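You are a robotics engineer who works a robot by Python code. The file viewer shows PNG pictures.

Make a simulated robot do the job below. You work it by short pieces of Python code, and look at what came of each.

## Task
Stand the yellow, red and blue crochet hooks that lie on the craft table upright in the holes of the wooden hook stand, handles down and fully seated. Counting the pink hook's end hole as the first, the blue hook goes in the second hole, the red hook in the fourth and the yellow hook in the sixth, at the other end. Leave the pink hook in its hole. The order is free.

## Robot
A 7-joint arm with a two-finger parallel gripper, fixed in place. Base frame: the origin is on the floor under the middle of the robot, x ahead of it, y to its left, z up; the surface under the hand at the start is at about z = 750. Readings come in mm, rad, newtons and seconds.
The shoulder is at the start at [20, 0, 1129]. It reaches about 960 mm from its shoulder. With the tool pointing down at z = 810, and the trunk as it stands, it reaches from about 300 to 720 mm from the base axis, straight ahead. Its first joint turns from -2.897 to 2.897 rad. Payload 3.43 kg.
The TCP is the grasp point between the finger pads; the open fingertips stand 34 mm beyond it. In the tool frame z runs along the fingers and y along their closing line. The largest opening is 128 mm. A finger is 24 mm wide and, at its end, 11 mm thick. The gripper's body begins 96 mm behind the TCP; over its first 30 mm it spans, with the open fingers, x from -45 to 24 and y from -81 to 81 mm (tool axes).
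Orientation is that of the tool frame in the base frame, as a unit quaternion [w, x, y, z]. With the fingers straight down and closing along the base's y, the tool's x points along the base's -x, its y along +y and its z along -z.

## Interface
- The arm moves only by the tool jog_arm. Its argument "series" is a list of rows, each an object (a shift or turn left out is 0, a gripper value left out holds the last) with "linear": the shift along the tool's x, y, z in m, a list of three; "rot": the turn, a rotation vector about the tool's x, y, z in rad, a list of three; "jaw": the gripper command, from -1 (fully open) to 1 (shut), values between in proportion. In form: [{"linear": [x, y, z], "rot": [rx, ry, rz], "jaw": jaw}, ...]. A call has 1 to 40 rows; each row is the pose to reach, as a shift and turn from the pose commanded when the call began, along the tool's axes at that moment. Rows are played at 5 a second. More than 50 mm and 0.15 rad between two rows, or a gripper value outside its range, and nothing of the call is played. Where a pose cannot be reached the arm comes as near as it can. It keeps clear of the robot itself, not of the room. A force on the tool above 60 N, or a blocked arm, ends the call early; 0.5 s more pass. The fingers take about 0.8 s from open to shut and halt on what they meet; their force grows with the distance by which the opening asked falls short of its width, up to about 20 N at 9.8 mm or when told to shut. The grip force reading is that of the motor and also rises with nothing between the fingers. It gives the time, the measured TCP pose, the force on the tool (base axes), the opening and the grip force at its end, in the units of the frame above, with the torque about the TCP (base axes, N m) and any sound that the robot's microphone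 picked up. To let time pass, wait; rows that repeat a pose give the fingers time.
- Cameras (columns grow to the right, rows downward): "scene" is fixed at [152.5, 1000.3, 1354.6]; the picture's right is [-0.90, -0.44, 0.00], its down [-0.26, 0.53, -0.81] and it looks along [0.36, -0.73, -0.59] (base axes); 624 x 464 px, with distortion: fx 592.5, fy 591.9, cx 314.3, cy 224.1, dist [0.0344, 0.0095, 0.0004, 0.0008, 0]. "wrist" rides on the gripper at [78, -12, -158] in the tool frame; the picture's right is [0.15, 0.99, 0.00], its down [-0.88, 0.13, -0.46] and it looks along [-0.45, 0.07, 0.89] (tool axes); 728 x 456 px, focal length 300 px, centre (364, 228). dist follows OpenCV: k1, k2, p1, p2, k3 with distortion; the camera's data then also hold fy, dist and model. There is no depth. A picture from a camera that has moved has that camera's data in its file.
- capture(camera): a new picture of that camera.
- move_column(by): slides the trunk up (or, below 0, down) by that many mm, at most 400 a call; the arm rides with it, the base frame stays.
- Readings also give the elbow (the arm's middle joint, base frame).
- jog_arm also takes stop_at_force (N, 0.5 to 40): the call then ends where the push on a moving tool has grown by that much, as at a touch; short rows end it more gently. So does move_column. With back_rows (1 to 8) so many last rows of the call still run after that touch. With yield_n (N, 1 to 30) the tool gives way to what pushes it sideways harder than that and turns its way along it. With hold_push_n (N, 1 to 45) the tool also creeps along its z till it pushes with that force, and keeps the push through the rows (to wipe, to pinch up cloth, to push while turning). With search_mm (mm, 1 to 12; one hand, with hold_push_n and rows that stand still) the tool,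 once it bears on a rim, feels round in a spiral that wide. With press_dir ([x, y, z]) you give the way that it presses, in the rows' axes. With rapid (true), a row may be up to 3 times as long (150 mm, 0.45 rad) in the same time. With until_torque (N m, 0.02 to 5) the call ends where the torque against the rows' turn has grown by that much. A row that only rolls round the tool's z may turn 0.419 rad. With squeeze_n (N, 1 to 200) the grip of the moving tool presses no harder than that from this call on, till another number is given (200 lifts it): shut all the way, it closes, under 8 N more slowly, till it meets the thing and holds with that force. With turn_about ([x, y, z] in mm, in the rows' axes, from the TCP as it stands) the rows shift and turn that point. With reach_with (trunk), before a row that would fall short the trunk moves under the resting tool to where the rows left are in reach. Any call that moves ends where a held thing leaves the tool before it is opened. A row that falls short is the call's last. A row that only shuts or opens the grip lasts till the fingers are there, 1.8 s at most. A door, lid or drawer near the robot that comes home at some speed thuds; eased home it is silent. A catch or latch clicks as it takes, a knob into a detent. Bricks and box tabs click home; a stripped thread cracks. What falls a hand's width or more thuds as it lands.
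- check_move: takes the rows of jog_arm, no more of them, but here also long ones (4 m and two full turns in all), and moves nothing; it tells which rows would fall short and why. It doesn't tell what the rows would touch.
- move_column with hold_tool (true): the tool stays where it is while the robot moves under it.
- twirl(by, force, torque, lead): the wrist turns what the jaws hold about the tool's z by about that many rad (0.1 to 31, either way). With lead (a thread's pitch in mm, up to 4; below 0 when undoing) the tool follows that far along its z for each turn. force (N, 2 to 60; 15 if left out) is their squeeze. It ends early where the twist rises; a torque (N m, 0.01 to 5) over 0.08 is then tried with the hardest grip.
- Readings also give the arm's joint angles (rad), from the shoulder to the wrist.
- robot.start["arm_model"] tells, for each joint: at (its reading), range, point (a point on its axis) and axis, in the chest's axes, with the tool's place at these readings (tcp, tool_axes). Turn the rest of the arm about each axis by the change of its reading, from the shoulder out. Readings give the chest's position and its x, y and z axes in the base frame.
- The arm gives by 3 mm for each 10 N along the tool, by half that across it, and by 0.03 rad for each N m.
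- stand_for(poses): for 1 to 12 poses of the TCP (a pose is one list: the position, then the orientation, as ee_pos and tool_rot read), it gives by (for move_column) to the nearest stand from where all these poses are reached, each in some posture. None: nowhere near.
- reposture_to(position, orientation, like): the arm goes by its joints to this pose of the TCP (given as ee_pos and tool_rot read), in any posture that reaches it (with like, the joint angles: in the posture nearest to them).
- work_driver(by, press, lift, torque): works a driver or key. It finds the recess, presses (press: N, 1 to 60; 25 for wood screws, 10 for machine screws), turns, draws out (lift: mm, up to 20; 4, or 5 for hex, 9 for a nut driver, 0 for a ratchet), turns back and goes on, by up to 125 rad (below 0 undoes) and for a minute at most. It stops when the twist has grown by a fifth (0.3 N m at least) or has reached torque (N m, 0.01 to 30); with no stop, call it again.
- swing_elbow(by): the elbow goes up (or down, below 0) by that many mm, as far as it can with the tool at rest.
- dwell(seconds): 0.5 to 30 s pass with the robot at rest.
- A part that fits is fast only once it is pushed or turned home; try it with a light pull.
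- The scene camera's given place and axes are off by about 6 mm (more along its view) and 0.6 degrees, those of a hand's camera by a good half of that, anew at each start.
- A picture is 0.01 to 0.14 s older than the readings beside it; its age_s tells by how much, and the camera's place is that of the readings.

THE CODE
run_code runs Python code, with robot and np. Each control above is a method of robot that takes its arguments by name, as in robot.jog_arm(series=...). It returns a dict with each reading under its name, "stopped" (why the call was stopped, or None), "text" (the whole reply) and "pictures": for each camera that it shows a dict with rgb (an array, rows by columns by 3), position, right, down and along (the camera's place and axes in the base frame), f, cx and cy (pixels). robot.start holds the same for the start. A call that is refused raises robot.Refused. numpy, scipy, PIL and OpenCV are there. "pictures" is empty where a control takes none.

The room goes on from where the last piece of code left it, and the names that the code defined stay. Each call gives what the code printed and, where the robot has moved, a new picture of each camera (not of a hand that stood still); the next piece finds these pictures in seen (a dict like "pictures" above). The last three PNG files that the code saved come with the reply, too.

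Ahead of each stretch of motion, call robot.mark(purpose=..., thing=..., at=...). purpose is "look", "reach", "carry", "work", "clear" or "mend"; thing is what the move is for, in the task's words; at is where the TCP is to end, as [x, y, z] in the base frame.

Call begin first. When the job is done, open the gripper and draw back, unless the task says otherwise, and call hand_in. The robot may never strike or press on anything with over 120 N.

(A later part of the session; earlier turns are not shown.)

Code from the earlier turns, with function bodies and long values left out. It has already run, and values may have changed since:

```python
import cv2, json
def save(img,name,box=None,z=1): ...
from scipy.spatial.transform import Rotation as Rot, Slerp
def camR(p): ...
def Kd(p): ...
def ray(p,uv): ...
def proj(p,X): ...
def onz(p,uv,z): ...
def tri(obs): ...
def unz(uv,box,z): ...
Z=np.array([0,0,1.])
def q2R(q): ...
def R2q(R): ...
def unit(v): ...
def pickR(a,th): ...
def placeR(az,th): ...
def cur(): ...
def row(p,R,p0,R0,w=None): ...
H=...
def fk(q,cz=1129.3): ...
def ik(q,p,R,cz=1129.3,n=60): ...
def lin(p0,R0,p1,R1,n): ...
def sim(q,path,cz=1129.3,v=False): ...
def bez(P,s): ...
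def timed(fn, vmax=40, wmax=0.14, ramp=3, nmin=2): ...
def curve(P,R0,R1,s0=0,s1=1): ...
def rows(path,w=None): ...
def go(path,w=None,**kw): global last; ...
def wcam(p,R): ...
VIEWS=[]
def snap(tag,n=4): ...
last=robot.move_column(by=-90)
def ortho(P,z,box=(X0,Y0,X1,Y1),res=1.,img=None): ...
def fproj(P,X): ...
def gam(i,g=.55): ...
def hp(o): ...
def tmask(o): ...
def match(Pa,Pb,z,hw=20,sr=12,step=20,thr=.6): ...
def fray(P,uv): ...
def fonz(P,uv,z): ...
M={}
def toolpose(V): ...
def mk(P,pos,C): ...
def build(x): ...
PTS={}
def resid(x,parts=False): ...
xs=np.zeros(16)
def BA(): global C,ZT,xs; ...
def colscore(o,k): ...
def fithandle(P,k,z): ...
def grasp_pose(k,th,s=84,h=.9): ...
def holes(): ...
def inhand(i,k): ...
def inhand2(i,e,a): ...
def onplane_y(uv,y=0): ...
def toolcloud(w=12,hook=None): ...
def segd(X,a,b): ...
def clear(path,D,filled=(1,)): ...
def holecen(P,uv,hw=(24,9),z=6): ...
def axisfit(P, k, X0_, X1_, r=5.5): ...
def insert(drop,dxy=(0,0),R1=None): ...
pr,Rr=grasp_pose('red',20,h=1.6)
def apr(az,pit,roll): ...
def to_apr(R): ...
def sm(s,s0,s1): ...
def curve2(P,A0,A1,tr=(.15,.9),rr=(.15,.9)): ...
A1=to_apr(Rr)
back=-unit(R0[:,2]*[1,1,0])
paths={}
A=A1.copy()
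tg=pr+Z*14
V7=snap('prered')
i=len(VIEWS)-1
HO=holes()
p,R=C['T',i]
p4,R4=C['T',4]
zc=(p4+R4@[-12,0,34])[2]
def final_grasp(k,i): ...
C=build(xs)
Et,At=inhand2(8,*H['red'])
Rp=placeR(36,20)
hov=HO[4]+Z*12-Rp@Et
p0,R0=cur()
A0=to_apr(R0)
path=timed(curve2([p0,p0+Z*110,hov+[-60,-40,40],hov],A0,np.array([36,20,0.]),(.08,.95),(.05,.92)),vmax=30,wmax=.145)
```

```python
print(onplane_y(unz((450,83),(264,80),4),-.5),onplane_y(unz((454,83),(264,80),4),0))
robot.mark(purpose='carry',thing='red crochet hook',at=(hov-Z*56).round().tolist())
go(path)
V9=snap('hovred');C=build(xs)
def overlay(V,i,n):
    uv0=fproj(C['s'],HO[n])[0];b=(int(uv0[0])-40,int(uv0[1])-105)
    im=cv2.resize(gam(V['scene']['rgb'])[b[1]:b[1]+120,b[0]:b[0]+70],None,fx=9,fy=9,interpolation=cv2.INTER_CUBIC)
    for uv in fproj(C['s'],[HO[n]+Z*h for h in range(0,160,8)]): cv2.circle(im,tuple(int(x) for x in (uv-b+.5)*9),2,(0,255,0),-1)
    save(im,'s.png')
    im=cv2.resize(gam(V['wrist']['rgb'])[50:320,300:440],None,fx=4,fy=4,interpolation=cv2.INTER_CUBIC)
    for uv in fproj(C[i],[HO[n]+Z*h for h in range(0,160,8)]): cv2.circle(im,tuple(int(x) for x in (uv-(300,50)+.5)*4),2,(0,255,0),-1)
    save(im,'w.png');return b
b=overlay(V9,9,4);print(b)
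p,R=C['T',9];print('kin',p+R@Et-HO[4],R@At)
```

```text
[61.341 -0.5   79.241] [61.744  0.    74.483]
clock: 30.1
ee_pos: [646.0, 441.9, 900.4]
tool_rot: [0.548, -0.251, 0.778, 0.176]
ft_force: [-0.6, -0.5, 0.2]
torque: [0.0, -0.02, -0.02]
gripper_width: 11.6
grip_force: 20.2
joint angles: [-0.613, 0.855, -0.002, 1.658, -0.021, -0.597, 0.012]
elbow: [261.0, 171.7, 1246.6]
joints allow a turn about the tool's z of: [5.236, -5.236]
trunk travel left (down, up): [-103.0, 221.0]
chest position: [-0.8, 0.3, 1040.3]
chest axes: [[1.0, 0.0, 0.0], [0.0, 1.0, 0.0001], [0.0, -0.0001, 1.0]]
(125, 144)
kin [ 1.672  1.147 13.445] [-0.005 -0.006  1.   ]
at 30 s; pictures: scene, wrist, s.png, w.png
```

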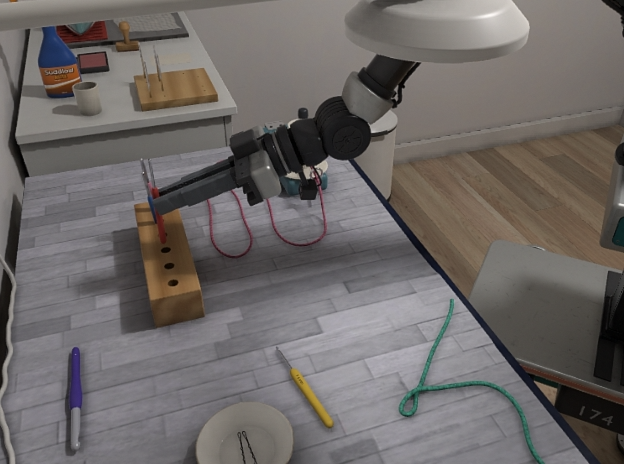

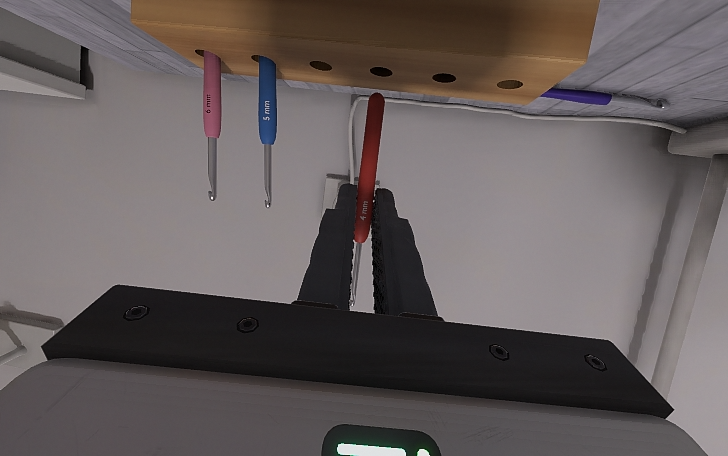

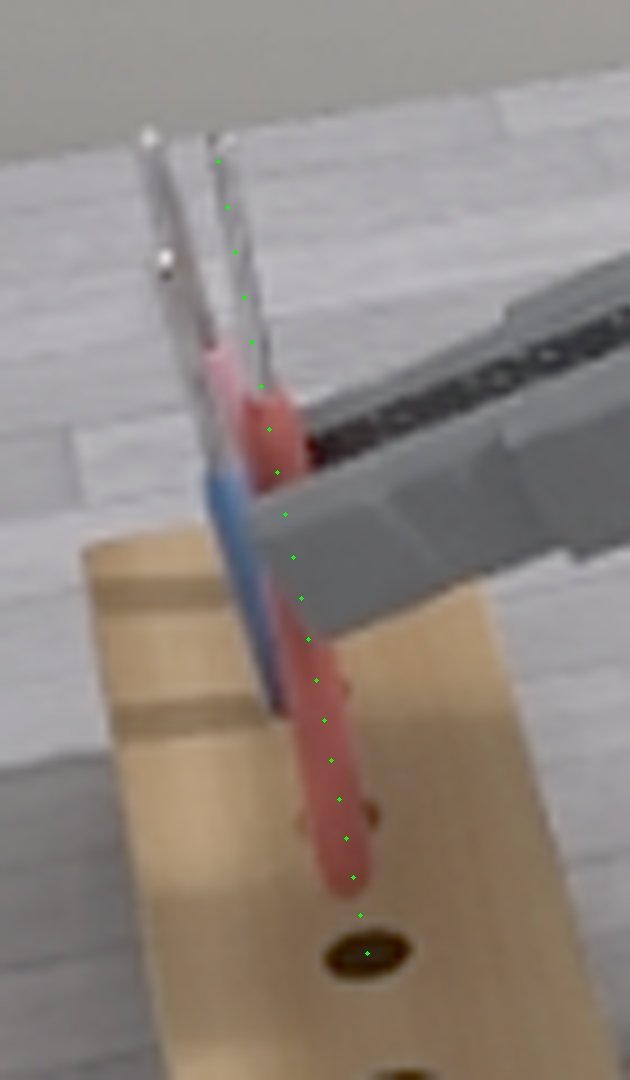

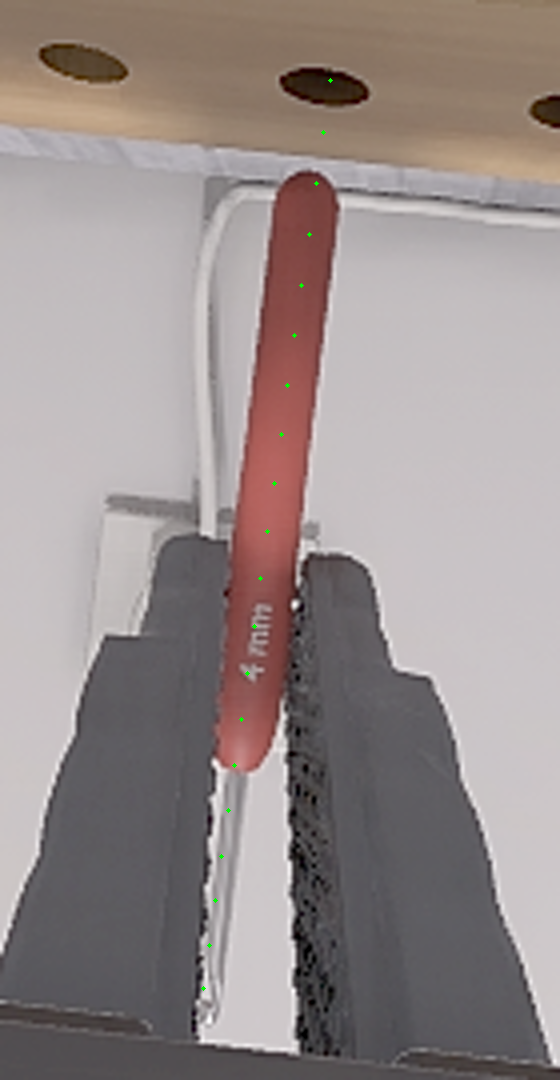

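```python
for n,uv in {3:(321,65),4:(381,71),5:(444,78),6:(510,84)}.items():
    PTS['h%d'%n].append((9,holecen(V9['wrist'],uv,hw=(18,8))[0]))
BA();HO=holes()
E=tri([(C[9],unz((306.5,204),(300,50),4)),(C['s'],unz((343,870),b,9))]);print('ball',E,E[0]-HO[4])
N=tri([(C[9],unz((237,770),(300,50),4)),(C['s'],unz((264,398),b,9))]);print('neck',N,N[0]-HO[4])
off=(E[0]*.8+N[0]*.2-HO[4])[:2];drop=E[0][2]-HO[4][2]-5.2+44.5;print(off,drop)
assert np.linalg.norm(off)<3
z0=cur()[0][2];insert(drop,-off);print('went',z0-cur()[0][2])
V10=snap('inred')
save(gam(V10['wrist']['rgb']),'w.png',(164,90,484,320),3)
save(gam(V10['scene']['rgb']),'s.png',(100,140,260,300),6)
```

```text
x [-1.54  1.87  3.12  2.93 -6.28  0.63  2.29 -4.44  1.23  9.09 -2.12  1.42 -0.71 -0.21 -0.44  0.83]
sd [0.26 0.2  0.42 0.8  0.75 1.15 1.19 1.19 0.96 0.66 1.27 0.8  0.47 0.15 0.55 0.18]
[[ 0.4  0.2  0.4 -0.2 -0.7  0.7]
 [-0.2  0.3 -0.3  0.3  0.6 -0.5]
 [-0.1  1.2  0.1 -0.4 -0.5  0.2]
 [-0.2 -0.1  0.4 -0.3  0.6  0.4]
 [-0.1 -0.5 -0.   0.1  0.  -0.5]
 [ 1.1 -0.2  0.1  0.2 -0.1 -0.1]
 [ 0.  -0.   0.  -0.   0.  -0. ]
 [ 0.1 -0.5 -0.2  0.4  0.  -0.4]
 [ 0.  -0.   0.   0.  -0.   0. ]
 [-0.4  0.1 -0.3 -0.1  0.1  0.1]]
{(0, 1): 0.09, (0, 2): 0.13, (1, 2): 0.23, (0, 's'): 0.19, (1, 's'): 0.27, (2, 's'): 0.37, (3, 2): 0.09, (3, 's'): 0.1, (3, 0): 0.08, (3, 1): 0.11, (4, 2): 0.07, (7, 1): 0.09, (7, 2): 0.15, (7, 's'): 0.08, 'f': 0.35, 'h2': 0.1, 'h3': 0.1, 'h4': 0.28, 'h5': 0.22, 'h6': 0.04, 'prior': 0.39}
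ball (array([672.955, 460.692, 822.288]), [array([ 0.2, -0.2]), array([-0. , -0.1])]) [ 1.211  0.781 17.754]
neck (array([670.397, 460.9  , 915.985]), [array([ 0.6, -0.7]), array([ 0. , -0.5])]) [ -1.347   0.989 111.452]
[0.7   0.822] 57.05429926100139
clock: 34.1
ee_pos: [643.7, 441.0, 843.1]
tool_rot: [0.548, -0.251, 0.778, 0.176]
ft_force: [0.6, -1.0, 0.5]
torque: [0.02, -0.02, 0.01]
gripper_width: 11.6
grip_force: 20.0
joint angles: [-0.609, 0.976, 0.002, 1.63, -0.019, -0.691, 0.007]
elbow: [283.6, 182.8, 1211.8]
joints allow a turn about the tool's z of: [5.061, -5.061]
trunk travel left (down, up): [-103.0, 221.0]
chest position: [-0.8, 0.4, 1040.3]
chest axes: [[1.0, 0.0, 0.0], [0.0, 1.0, 0.0], [0.0, 0.0, 1.0]]
stopped in row 17: the force on the tool changed by as much as was asked; the commanded pose now lies on the row's line, as far along as the tool got
went 57.299999999999955
at 34 s; pictures: scene, wrist, w.png, s.png
```

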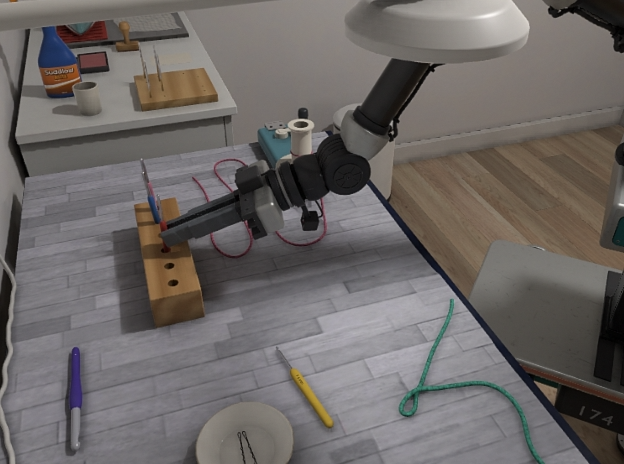

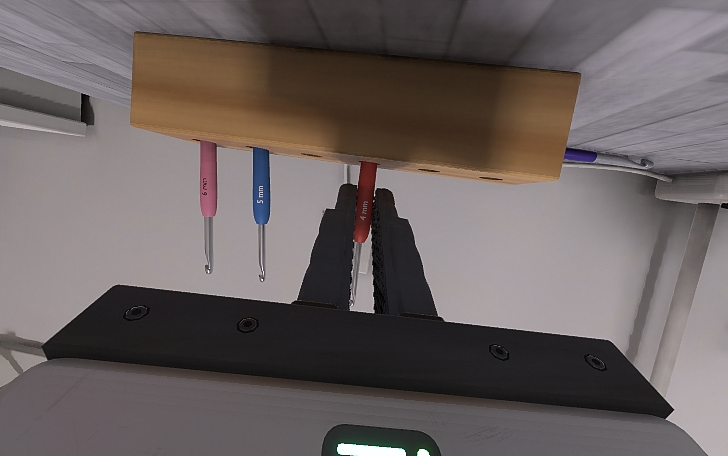

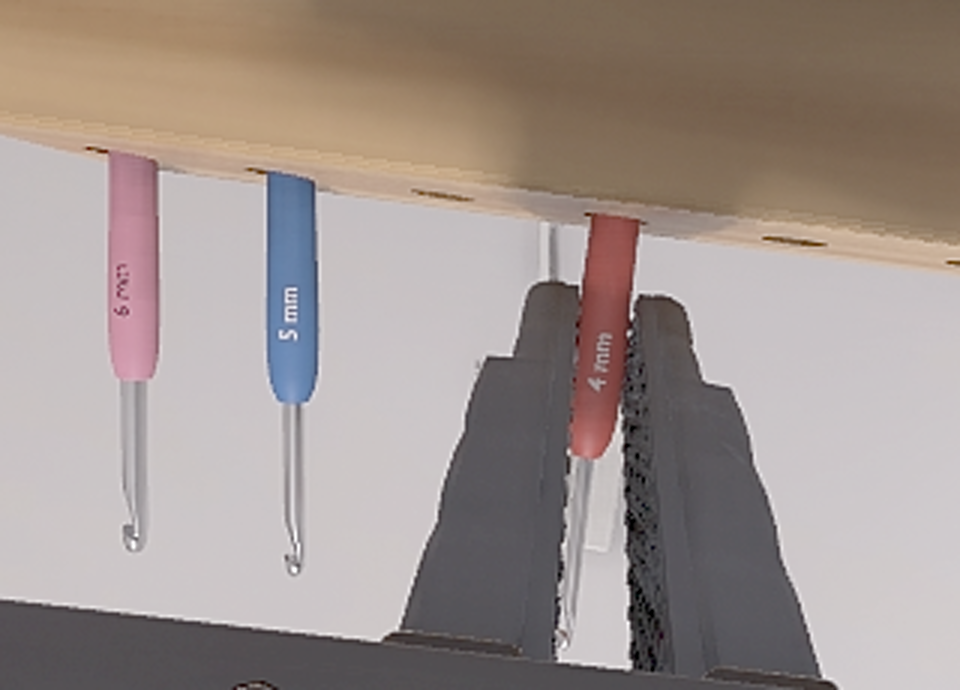

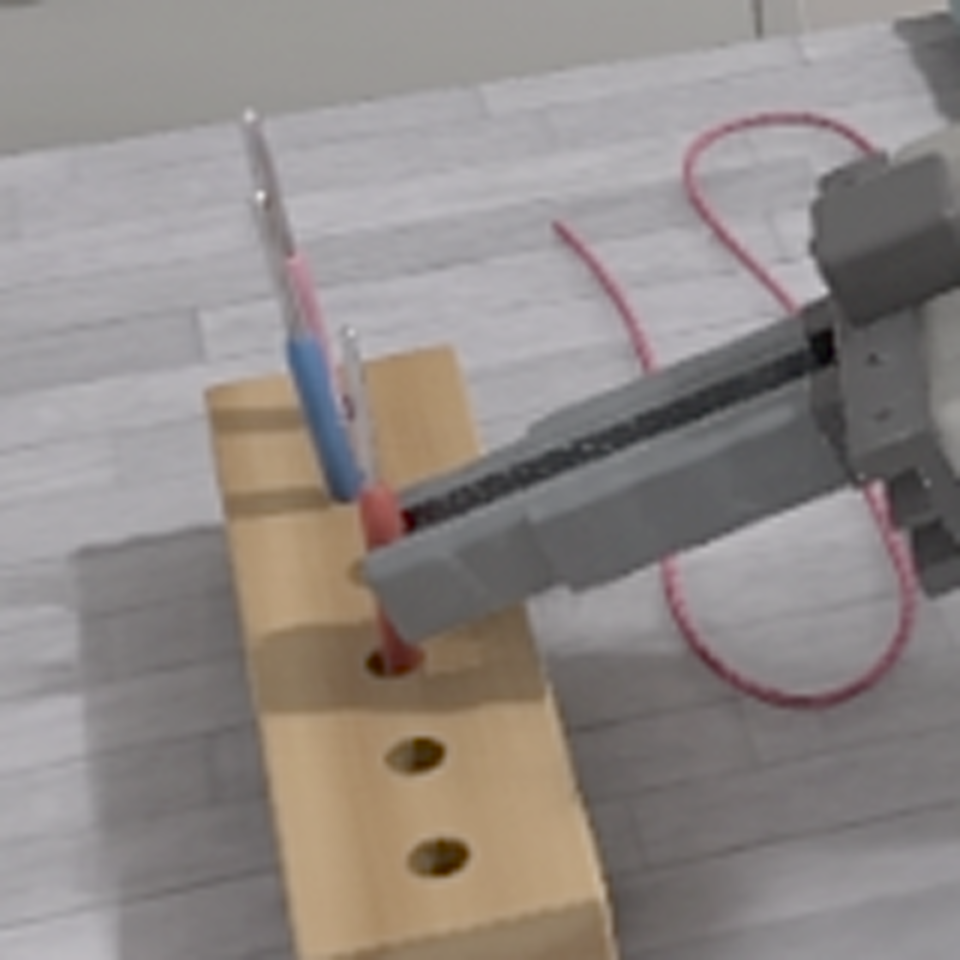

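```python
C=build(xs)
H['yel']=fithandle(C[7],'yel',ZT+5.6)
py,Ry=grasp_pose('yel',20,h=1.2);print(py)
p0,R0=cur();back=-unit(R0[:,2]*[1,1,0]);tg=py+Z*14
def ypath():
    p0,R0=cur();return timed(curve([p0,p0+back*80+Z*20,p0+back*130+Z*35,tg+Z*70,tg],R0,Ry,.1,.95),vmax=30,wmax=.14)
path=ypath()
print(len(path));clear(path[2:],toolcloud(30),(1,2,4));sim(last['joint angles'],path,1040,v=True)
print(robot.check_move(series=rows(path))['text'])
```

```text
yel end [330.2 598.7] mid [372.1 570.2] az -34.1 len 99.6 w [np.float64(7.0), np.float64(10.5), np.float64(11.0), np.float64(11.0), np.float64(11.2), np.float64(11.5), np.float64(12.0), np.float64(12.1), np.float64(12.0)]
[399.978 551.327 786.547]
19
fing table 15 stand 35 hooks [121, 88, 57] guide 168 cone 235
body table 114 stand 117 hooks [189, 178, 163] guide 102 cone 170
cam table 66 stand 211 hooks [282, 266, 248] guide 128 cone 211
wrist table 131 stand 172 hooks [281, 244, 170] guide 123 cone 199
[-0.61  0.96  0.    1.67 -0.02 -0.71  0.01] 0.0 [ 278.  181. 1217.]
[-0.61  0.92  0.    1.75 -0.01 -0.75  0.  ] 0.0 [ 272.  177. 1230.]
[-0.63  0.85  0.01  1.85  0.04 -0.74  0.01] 0.0 [ 257.  172. 1252.]
[-0.66  0.77  0.01  1.89  0.16 -0.61  0.01] 0.0 [ 239.  170. 1272.]
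[-0.71  0.73 -0.01  1.89  0.3  -0.47 -0.  ] 0.0 [ 222.  172. 1286.]
[-0.78  0.69 -0.07  1.86  0.46 -0.31 -0.03] 0.0 [ 204.  180. 1294.]
[-0.92  0.68 -0.22  1.82  0.65 -0.13 -0.06] 0.0 [ 181.  197. 1297.]
[-1.11  0.72 -0.46  1.76  0.82  0.09 -0.04] 0.0 [ 150.  227. 1290.]
[-1.25  0.78 -0.66  1.69  0.86  0.31  0.09] 0.0 [ 127.  253. 1276.]
[-1.3   0.83 -0.75  1.61  0.85  0.5   0.24] 0.0 [ 120.  267. 1263.]
[-1.31  0.88 -0.79  1.52  0.84  0.67  0.38] 0.0 [ 121.  276. 1251.]
[-1.29  0.92 -0.8   1.43  0.83  0.82  0.5 ] 0.0 [ 129.  282. 1239.]
[-1.25  0.96 -0.79  1.33  0.84  0.97  0.61] 0.0 [ 140.  286. 1227.]
[-1.22  1.   -0.77  1.22  0.86  1.1   0.73] 0.0 [ 154.  289. 1212.]
[-1.17  1.05 -0.74  1.11  0.89  1.21  0.84] 0.0 [ 169.  291. 1195.]
[-1.13  1.12 -0.7   1.    0.92  1.32  0.96] 0.0 [ 185.  293. 1174.]
[-1.09  1.18 -0.67  0.89  0.97  1.38  1.06] 0.0 [ 198.  295. 1150.]
[-1.09  1.22 -0.65  0.86  0.98  1.37  1.09] 0.0 [ 200.  298. 1138.]
[-1.09  1.23 -0.65  0.86  0.98  1.36  1.08] 0.0 [ 201.  300. 1132.]
q [-1.09  1.23 -0.65  0.86  0.98  1.36  1.08] err 0.0 elbow [ 201.  300. 1132.] wrist [ 471.  503. 1036.] lamp 70
every row is in reach
at 34 s; pictures: scene, wrist
```

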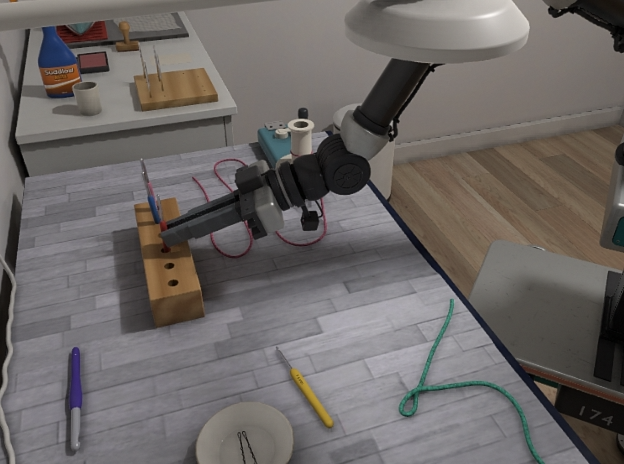

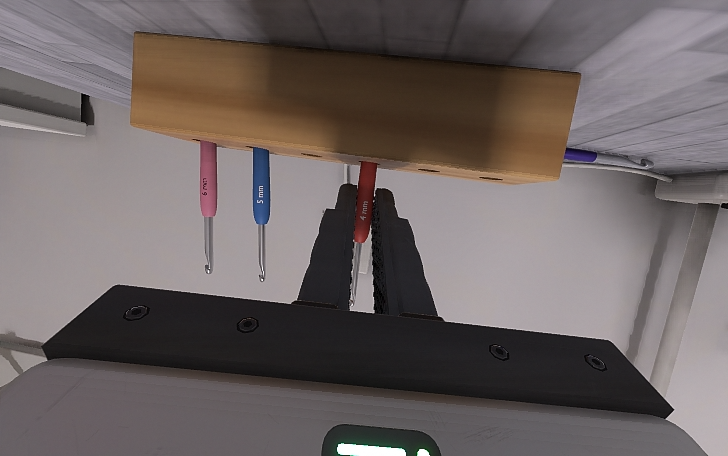

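```python
post=tri([(C[9],np.array([722,157.])),(C[10],np.array([709,205.])),(C[0],np.array([735,253.]))]);print(post)
o,v=ray(C['s'],(436,29));sol=np.linalg.solve(np.array([v[:2],[.649,.761]]).T,(post[0]-o)[:2]);head=o+v*sol[0];print('lamp head',head)
assert head[1]>510
p0,R0=cur()
robot.mark(purpose='clear',thing='red crochet hook',at=p0.round().tolist())
go([cur()],30)
robot.mark(purpose='reach',thing='yellow crochet hook',at=py.round().tolist())
go(ypath())
V11=snap('preyel');i=len(VIEWS)-1
for j in (0,1,7,'s'): M[i,j]=match(build(xs)[i],C[j],ZT,sr=6)
BA();HO=holes()
H['yel']=fithandle(C[i],'yel',ZT+5.6)
p,R=C['T',i];print('corner',p+R@[-12,0,34],ZT,inhand2(i,*H['yel']))
save(gam(V11['wrist']['rgb']),'w.png',(264,80,464,320),4)
```

```text
(array([530.996, 869.318, 782.264]), [array([11.6, -3.2]), array([ 9. , -1.4]), array([-2.2,  9.6])])
lamp head [ 269.314  562.477 1218.905]
clock: 35.1
ee_pos: [643.7, 440.9, 842.9]
tool_rot: [0.548, -0.251, 0.778, 0.176]
ft_force: [0.4, 0.9, 0.2]
mean force: [0.09, -0.11, 0.34]
torque: [0.02, 0.03, -0.01]
gripper_width: 30.6
grip_force: 0.1
joint angles: [-0.609, 0.976, 0.002, 1.63, -0.019, -0.691, 0.007]
elbow: [283.6, 182.8, 1211.8]
joints allow a turn about the tool's z of: [5.061, -5.061]
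trunk travel left (down, up): [-103.0, 221.0]
chest position: [-0.8, 0.4, 1040.3]
chest axes: [[1.0, 0.0, 0.0], [0.0, 1.0, 0.0], [0.0, 0.0, 1.0]]
clock: 39.4
ee_pos: [400.5, 549.0, 801.7]
tool_rot: [-0.167, 0.288, 0.942, 0.049]
ft_force: [0.3, -0.7, 0.5]
torque: [0.03, -0.01, -0.02]
gripper_width: 30.6
grip_force: 0.0
joint angles: [-1.054, 1.211, -0.553, 0.853, 0.892, 1.34, 1.107]
elbow: [203.0, 293.4, 1135.9]
joints allow a turn about the tool's z of: [1.92, -4.363]
trunk travel left (down, up): [-103.0, 221.0]
chest position: [-0.8, 0.4, 1040.3]
chest axes: [[1.0, 0.0, 0.0], [0.0, 1.0, 0.0], [0.0, 0.0, 1.0]]
x [-1.6   1.92  3.28  3.14 -6.54  1.04  3.09 -4.5   1.12  8.97 -1.38  1.91 -0.61 -0.21 -0.35  0.8 ]
sd [0.25 0.18 0.38 0.76 0.63 1.02 1.03 0.88 0.83 0.62 1.13 0.73 0.45 0.15 0.5  0.17]
[[ 0.4  0.3  0.4 -0.4 -0.8  1.1]
 [-0.2  0.3 -0.2  0.1  0.5 -0.1]
 [-0.1  1.2  0.2 -0.6 -0.4  0.4]
 [-0.2 -0.1  0.5 -0.4  0.6  0.5]
 [-0.1 -0.4  0.1  0.1  0.1 -0.5]
 [ 1.1 -0.2  0.1  0.2 -0.1 -0.1]
 [-0.  -0.   0.  -0.   0.  -0. ]
 [ 0.2 -0.5 -0.1  0.2  0.1 -0.2]
 [ 0.   0.   0.  -0.  -0.   0. ]
 [-0.3  0.  -0.3 -0.1  0.1  0. ]
 [-0.  -0.  -0.  -0.  -0.  -0. ]
 [-0.2 -0.1 -0.9  0.9  0.  -1.3]]
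{(0, 1): 0.1, (0, 2): 0.13, (1, 2): 0.23, (0, 's'): 0.2, (1, 's'): 0.27, (2, 's'): 0.36, (3, 2): 0.1, (3, 's'): 0.1, (3, 0): 0.08, (3, 1): 0.1, (4, 2): 0.06, (7, 1): 0.06, (7, 2): 0.12, (7, 's'): 0.07, (11, 0): 0.08, (11, 1): 0.08, (11, 7): 0.05, (11, 's'): 0.07, 'f': 0.28, 'h2': 0.13, 'h3': 0.08, 'h4': 0.31, 'h5': 0.27, 'h6': 0.06, 'prior': 0.3}
yel end [330.8 598.7] mid [372.5 570.5] az -34.1 len 98.9 w [np.float64(7.1), np.float64(10.3), np.float64(10.5), np.float64(10.5), np.float64(10.7), np.float64(11.0), np.float64(11.5), np.float64(11.7), np.float64(11.4)]
corner [400.2   549.33  764.889] 749.3928690421078 (array([64.608,  2.075, 72.508]), array([-0.939, -0.001, -0.343]))
at 39 s; pictures: scene, wrist, w.png
```

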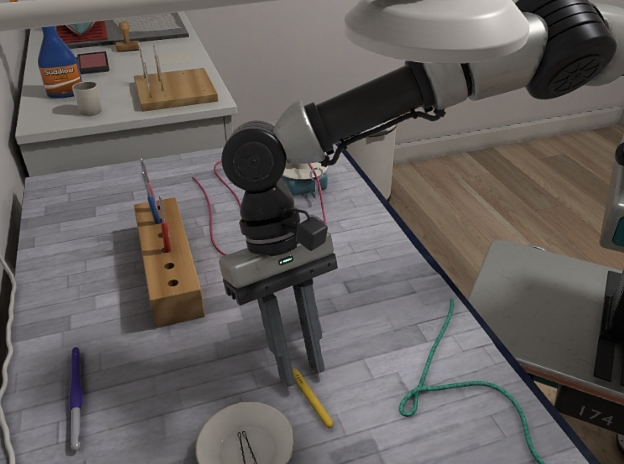

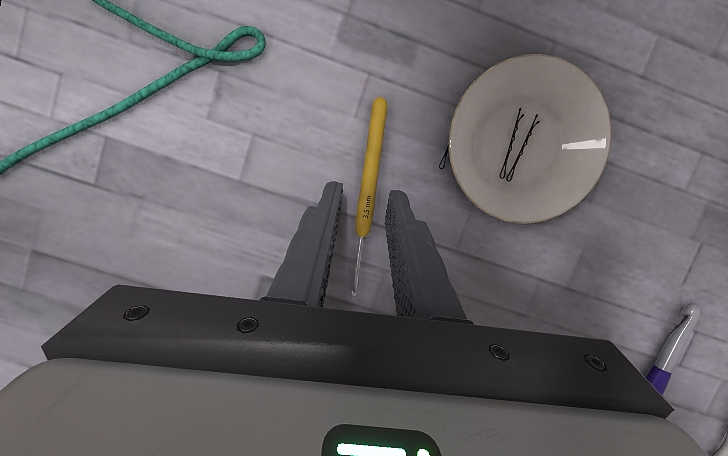

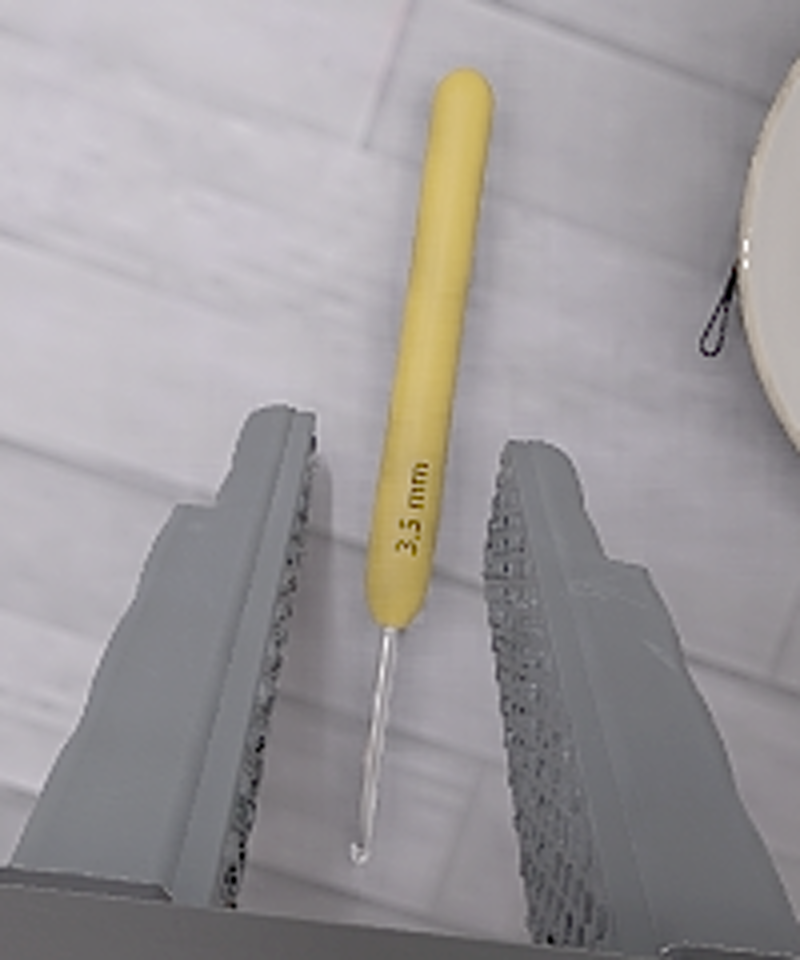

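```python
p,R=C['T',11];e,a=H['yel'];c=e+84*a;c[2]=ZT+1.4;d=c-(p+R@[-12,0,34]);d[:2]*=.65;print(d)
p0,R0=cur()
r=go([(p0+np.r_[d[:2]*min(1,u/.6),d[2]*u],R0) for u in (.3,.6,.82,.94,1)],stop_at_force=3)
assert r['stopped'] is None and r['ft_force'][2]<3
go([cur()],0);V12=snap('gripyel');save(gam(V12['wrist']['rgb']),'w.png',(264,80,464,320),4)
C=build(xs);Et,At=inhand2(12,*H['yel']);print(Et,At)
Rp=placeR(42,20);Et[1]=-.4;hov=HO[6]+Z*12-Rp@Et
p0,R0=cur()
path=timed(curve([p0,p0+Z*100,hov+[-60,-20,35],hov],R0,Rp,.06,.95),vmax=30,wmax=.13)
print(len(path));clear(path[1:],toolcloud(12,(Et,At)),(1,2,4));sim(last['joint angles'],path,1040)
X=np.vstack([p+toolcloud(12,(Et,At))[k]@R.T for p,R in path for k in('hook','cam','fing')]);dish=onz(C[11],(529,138),775)
print('dish',dish,np.linalg.norm(np.maximum(0,np.c_[np.linalg.norm((X-dish)[:,:2],axis=1)-60,X[:,2]-785]),axis=1).min())
print(robot.check_move(series=rows(path))['text'])
```

```text
[  0.086   1.485 -14.096]
clock: 40.9
ee_pos: [399.8, 550.4, 786.9]
tool_rot: [-0.167, 0.287, 0.942, 0.049]
ft_force: [1.0, 1.1, 0.1]
torque: [-0.01, -0.02, -0.01]
gripper_width: 30.6
grip_force: 0.0
joint angles: [-1.063, 1.244, -0.585, 0.84, 0.93, 1.337, 1.096]
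elbow: [207.4, 298.7, 1126.0]
joints allow a turn about the tool's z of: [1.92, -4.363]
trunk travel left (down, up): [-103.0, 221.0]
chest position: [-0.8, 0.4, 1040.4]
chest axes: [[1.0, 0.0, 0.0], [0.0, 1.0, 0.0], [0.0, 0.0, 1.0]]
clock: 41.4
ee_pos: [399.8, 550.4, 786.7]
tool_rot: [-0.167, 0.287, 0.942, 0.049]
ft_force: [-0.3, -0.3, 0.5]
mean force: [0.27, -0.03, -0.07]
torque: [-0.01, 0.01, 0.01]
gripper_width: 11.3
grip_force: 20.5
joint angles: [-1.063, 1.244, -0.585, 0.84, 0.93, 1.337, 1.096]
elbow: [207.4, 298.7, 1126.0]
joints allow a turn about the tool's z of: [1.92, -4.363]
trunk travel left (down, up): [-103.0, 221.0]
chest position: [-0.8, 0.4, 1040.4]
chest axes: [[1.0, 0.0, 0.0], [0.0, 1.0, 0.0], [0.0, 0.0, 1.0]]
[68.089  1.011 59.117] [-0.939 -0.002 -0.344]
19
fing table 30 stand 73 hooks [182, 142, 62] guide 257 cone 315
body table 141 stand 124 hooks [179, 155, 132] guide 173 cone 226
cam table 104 stand 180 hooks [255, 231, 199] guide 171 cone 252
wrist table 168 stand 187 hooks [277, 246, 174] guide 172 cone 237
hook table 33 stand 12 hooks [200, 160, 80] guide 333 cone 395
q [-0.62  0.84  0.11  1.7  -0.01 -0.62 -0.08] err 0.0 elbow [ 255.  174. 1254.] wrist [416. 337. 987.] lamp 35
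dish [400.492 671.097 775.   ] 33.76838736818151
every row is in reach
at 41 s; pictures: scene, wrist, w.png
```

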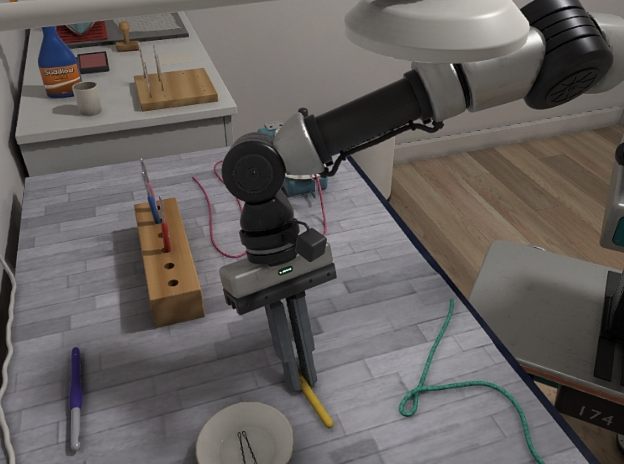

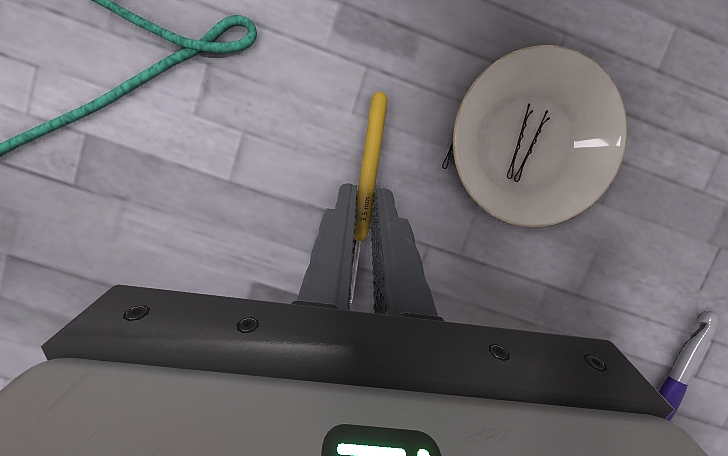

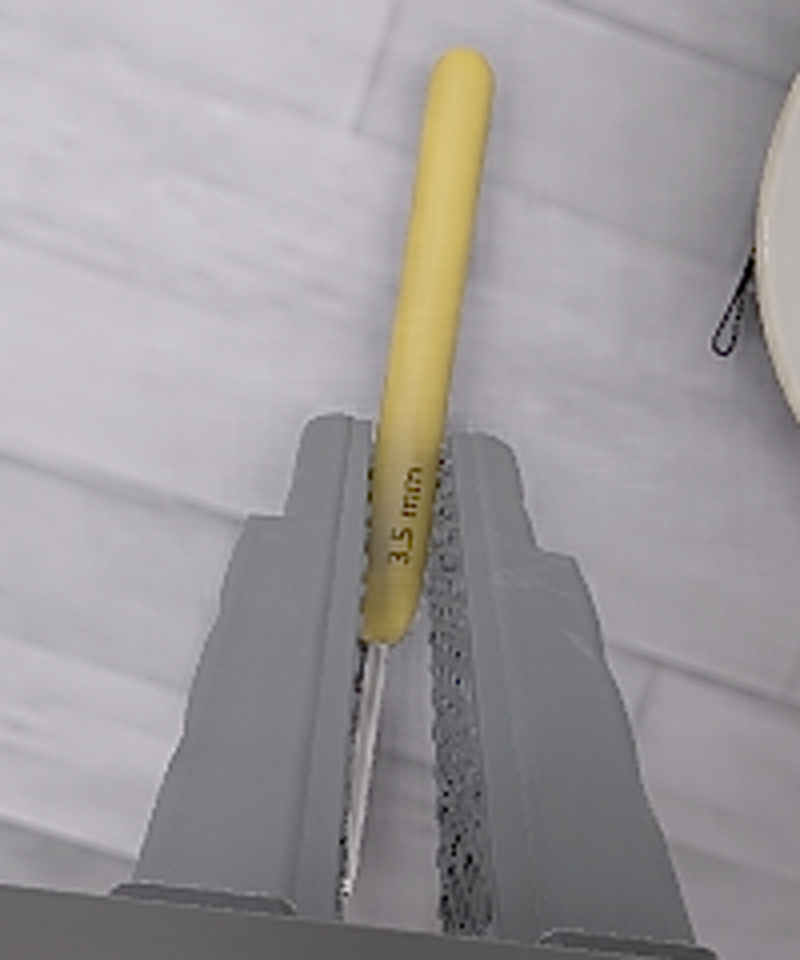

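```python
Et[1]=1.1;At=unit([-.939,-.016,-.346])
Rp=placeR(41,20);v=Rp@At;Rp=Rot.from_rotvec(np.cross(v,Z)).as_matrix()@Rp;hov=HO[6]+Z*12-Rp@Et
def lampd(path):
    q=last['joint angles'];m=1e9
    for p,R in path:
        q,e=ik(q,p,R,1040);P=fk(q,1040)[2];m=min(m,np.linalg.norm(np.linspace(P[3],P[5],20)-head,axis=1).min()-68)
    return round(m)
print(lampd(path));opts=[]
for c1,c2,s0,s1 in (([10,-10,75],[-50,-20,35],.08,1),([15,-20,70],[-35,-25,35],.12,1),([15,-25,75],[-45,-45,35],.15,1)):
    pa=timed(curve([p0,p0+c1,hov+c2,hov],R0,Rp,s0,s1),vmax=30,wmax=.13);opts.append(pa)
    print(len(pa),'lamp',lampd(pa));clear(pa[1:],{k:v for k,v in toolcloud(12,(Et,At)).items() if k in('fing','hook','body')},(4,))
    print(robot.check_move(series=rows(pa))['text'])
```

```text
98
19 lamp 108
fing table 28 stand 73 hooks [62] guide 259 cone 317
body table 139 stand 118 hooks [134] guide 177 cone 231
hook table 31 stand 12 hooks [80] guide 327 cone 393
every row is in reach
19 lamp 118
fing table 27 stand 70 hooks [62] guide 259 cone 317
body table 137 stand 114 hooks [134] guide 177 cone 231
hook table 31 stand 12 hooks [80] guide 317 cone 383
every row is in reach
19 lamp 124
fing table 27 stand 73 hooks [62] guide 257 cone 315
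body table 138 stand 114 hooks [134] guide 177 cone 231
hook table 31 stand 12 hooks [80] guide 308 cone 373
every row is in reach
at 41 s; pictures: scene, wrist
```

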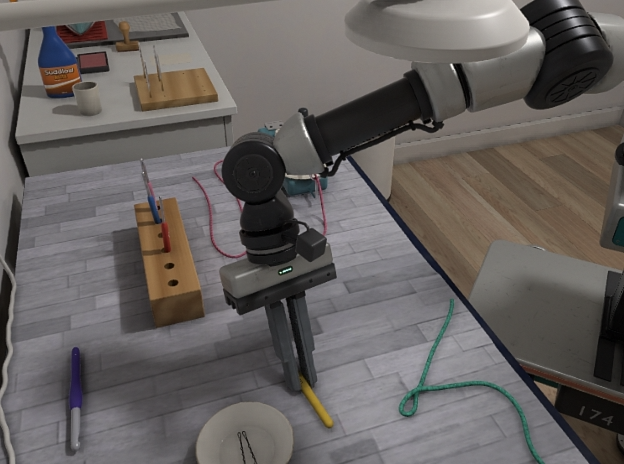

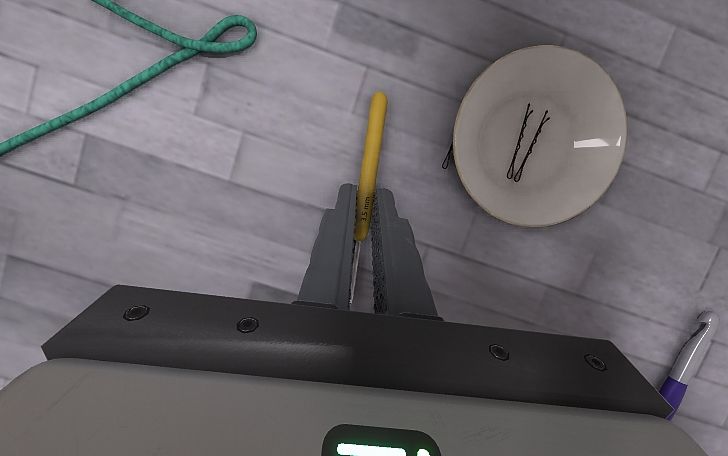

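```python
robot.mark(purpose='carry',thing='yellow crochet hook',at=(hov-Z*56).round().tolist())
go(opts[2])
V13=snap('hovyel');C=build(xs)
b=overlay(V13,13,6);print(b)
p,R=C['T',13];print('kin',p+R@Et-HO[6],R@At)
```

```text
clock: 45.9
ee_pos: [592.2, 496.1, 900.8]
tool_rot: [0.539, -0.292, 0.766, 0.194]
ft_force: [0.1, -0.4, -1.4]
torque: [-0.01, 0.0, 0.02]
gripper_width: 11.2
grip_force: 20.2
joint angles: [-0.639, 0.84, 0.106, 1.693, 0.047, -0.611, -0.131]
elbow: [251.1, 177.8, 1254.0]
joints allow a turn about the tool's z of: [5.236, -5.236]
trunk travel left (down, up): [-103.0, 221.0]
chest position: [-0.7, 0.4, 1039.9]
chest axes: [[1.0, 0.0, -0.0001], [0.0, 1.0, -0.0001], [0.0001, 0.0001, 1.0]]
(132, 177)
kin [ 0.588  0.928 12.496] [-0.    -0.002  1.   ]
at 46 s; pictures: scene, wrist, s.png, w.png
```

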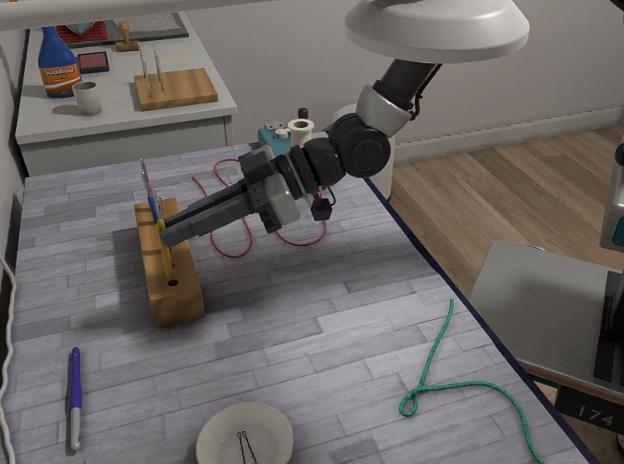

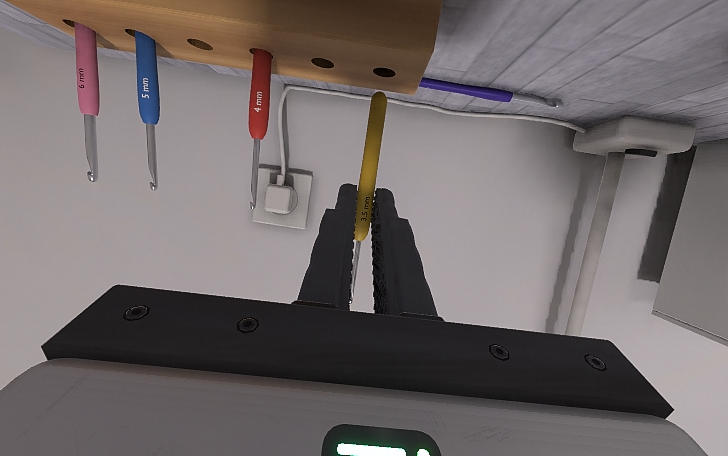

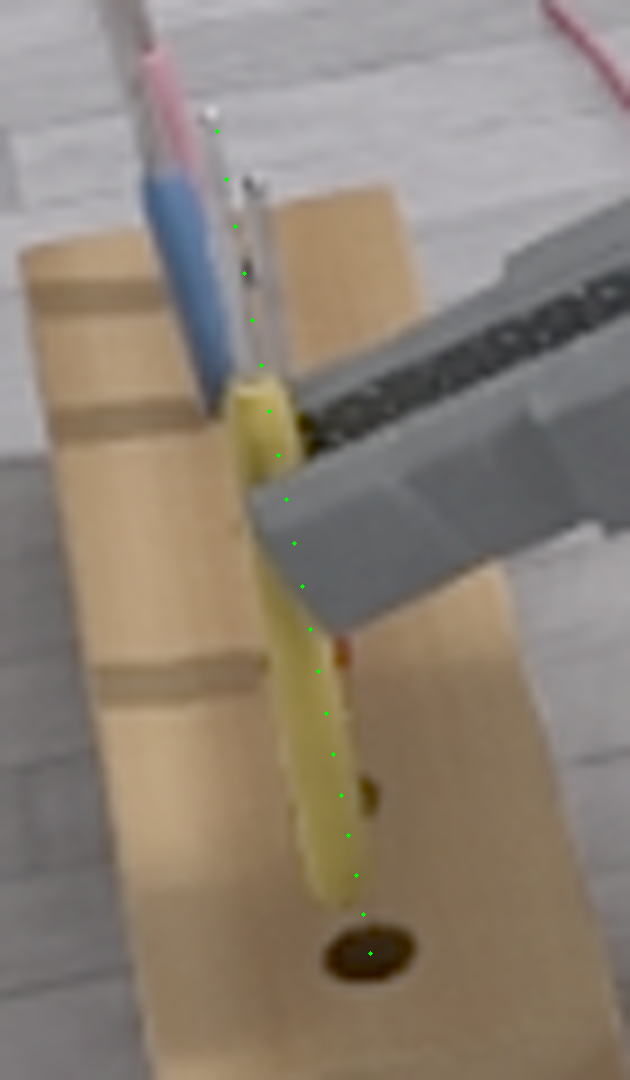

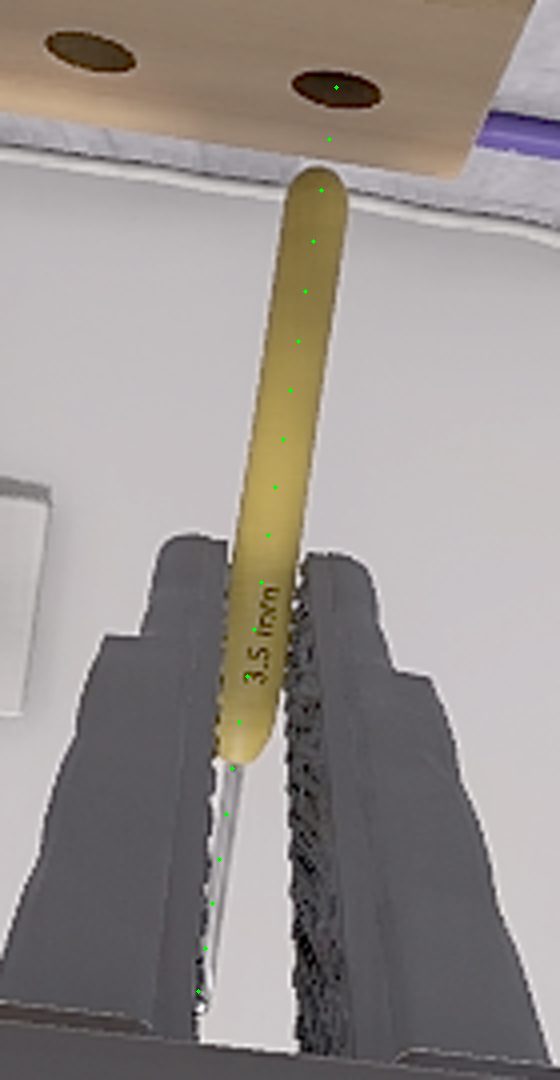

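```python
E=tri([(C[13],unz((316.5,199),(300,50),4)),(C['s'],unz((336,880),b,9))]);print('ball',E,E[0]-HO[6])
N=tri([(C[13],unz((235,763),(300,50),4)),(C['s'],unz((255,385),b,9))]);print('neck',N,N[0]-HO[6])
off=(E[0]*.8+N[0]*.2-HO[6])[:2]-.7*unit([1,1]);drop=E[0][2]-HO[6][2]-5.2+44.7;print(off,drop)
assert np.linalg.norm(off)<3.5
z0=cur()[0][2];insert(drop,-off);print('went',z0-cur()[0][2])
V14=snap('inyel')
save(gam(V14['wrist']['rgb']),'w.png',(40,70,484,320),2.5)
save(gam(V14['scene']['rgb']),'s.png',(100,150,260,330),6)
```

```text
ball (array([617.501, 518.373, 820.812]), [array([ 0.5, -0.5]), array([-0.1, -0.3])]) [ 2.375  2.042 16.164]
neck (array([615.43 , 517.743, 915.098]), [array([ 0.9, -1. ]), array([-0. , -0.7])]) [  0.305   1.412 110.45 ]
[1.466 1.421] 55.66419303683347
clock: 50.1
ee_pos: [591.4, 495.4, 845.4]
tool_rot: [0.539, -0.292, 0.766, 0.194]
ft_force: [-0.3, 0.1, 0.9]
torque: [0.02, -0.03, -0.01]
gripper_width: 11.2
grip_force: 20.5
joint angles: [-0.637, 0.96, 0.106, 1.669, 0.03, -0.705, -0.127]
elbow: [271.4, 190.5, 1214.2]
joints allow a turn about the tool's z of: [5.061, -5.061]
trunk travel left (down, up): [-103.0, 222.0]
chest position: [-0.8, 0.4, 1039.9]
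chest axes: [[1.0, 0.0, 0.0], [0.0, 1.0, 0.0], [0.0, 0.0, 1.0]]
stopped in row 17: the force on the tool changed by as much as was asked; the commanded pose now lies on the row's line, as far along as the tool got
went 55.39999999999998
at 50 s; pictures: scene, wrist, w.png, s.png
```

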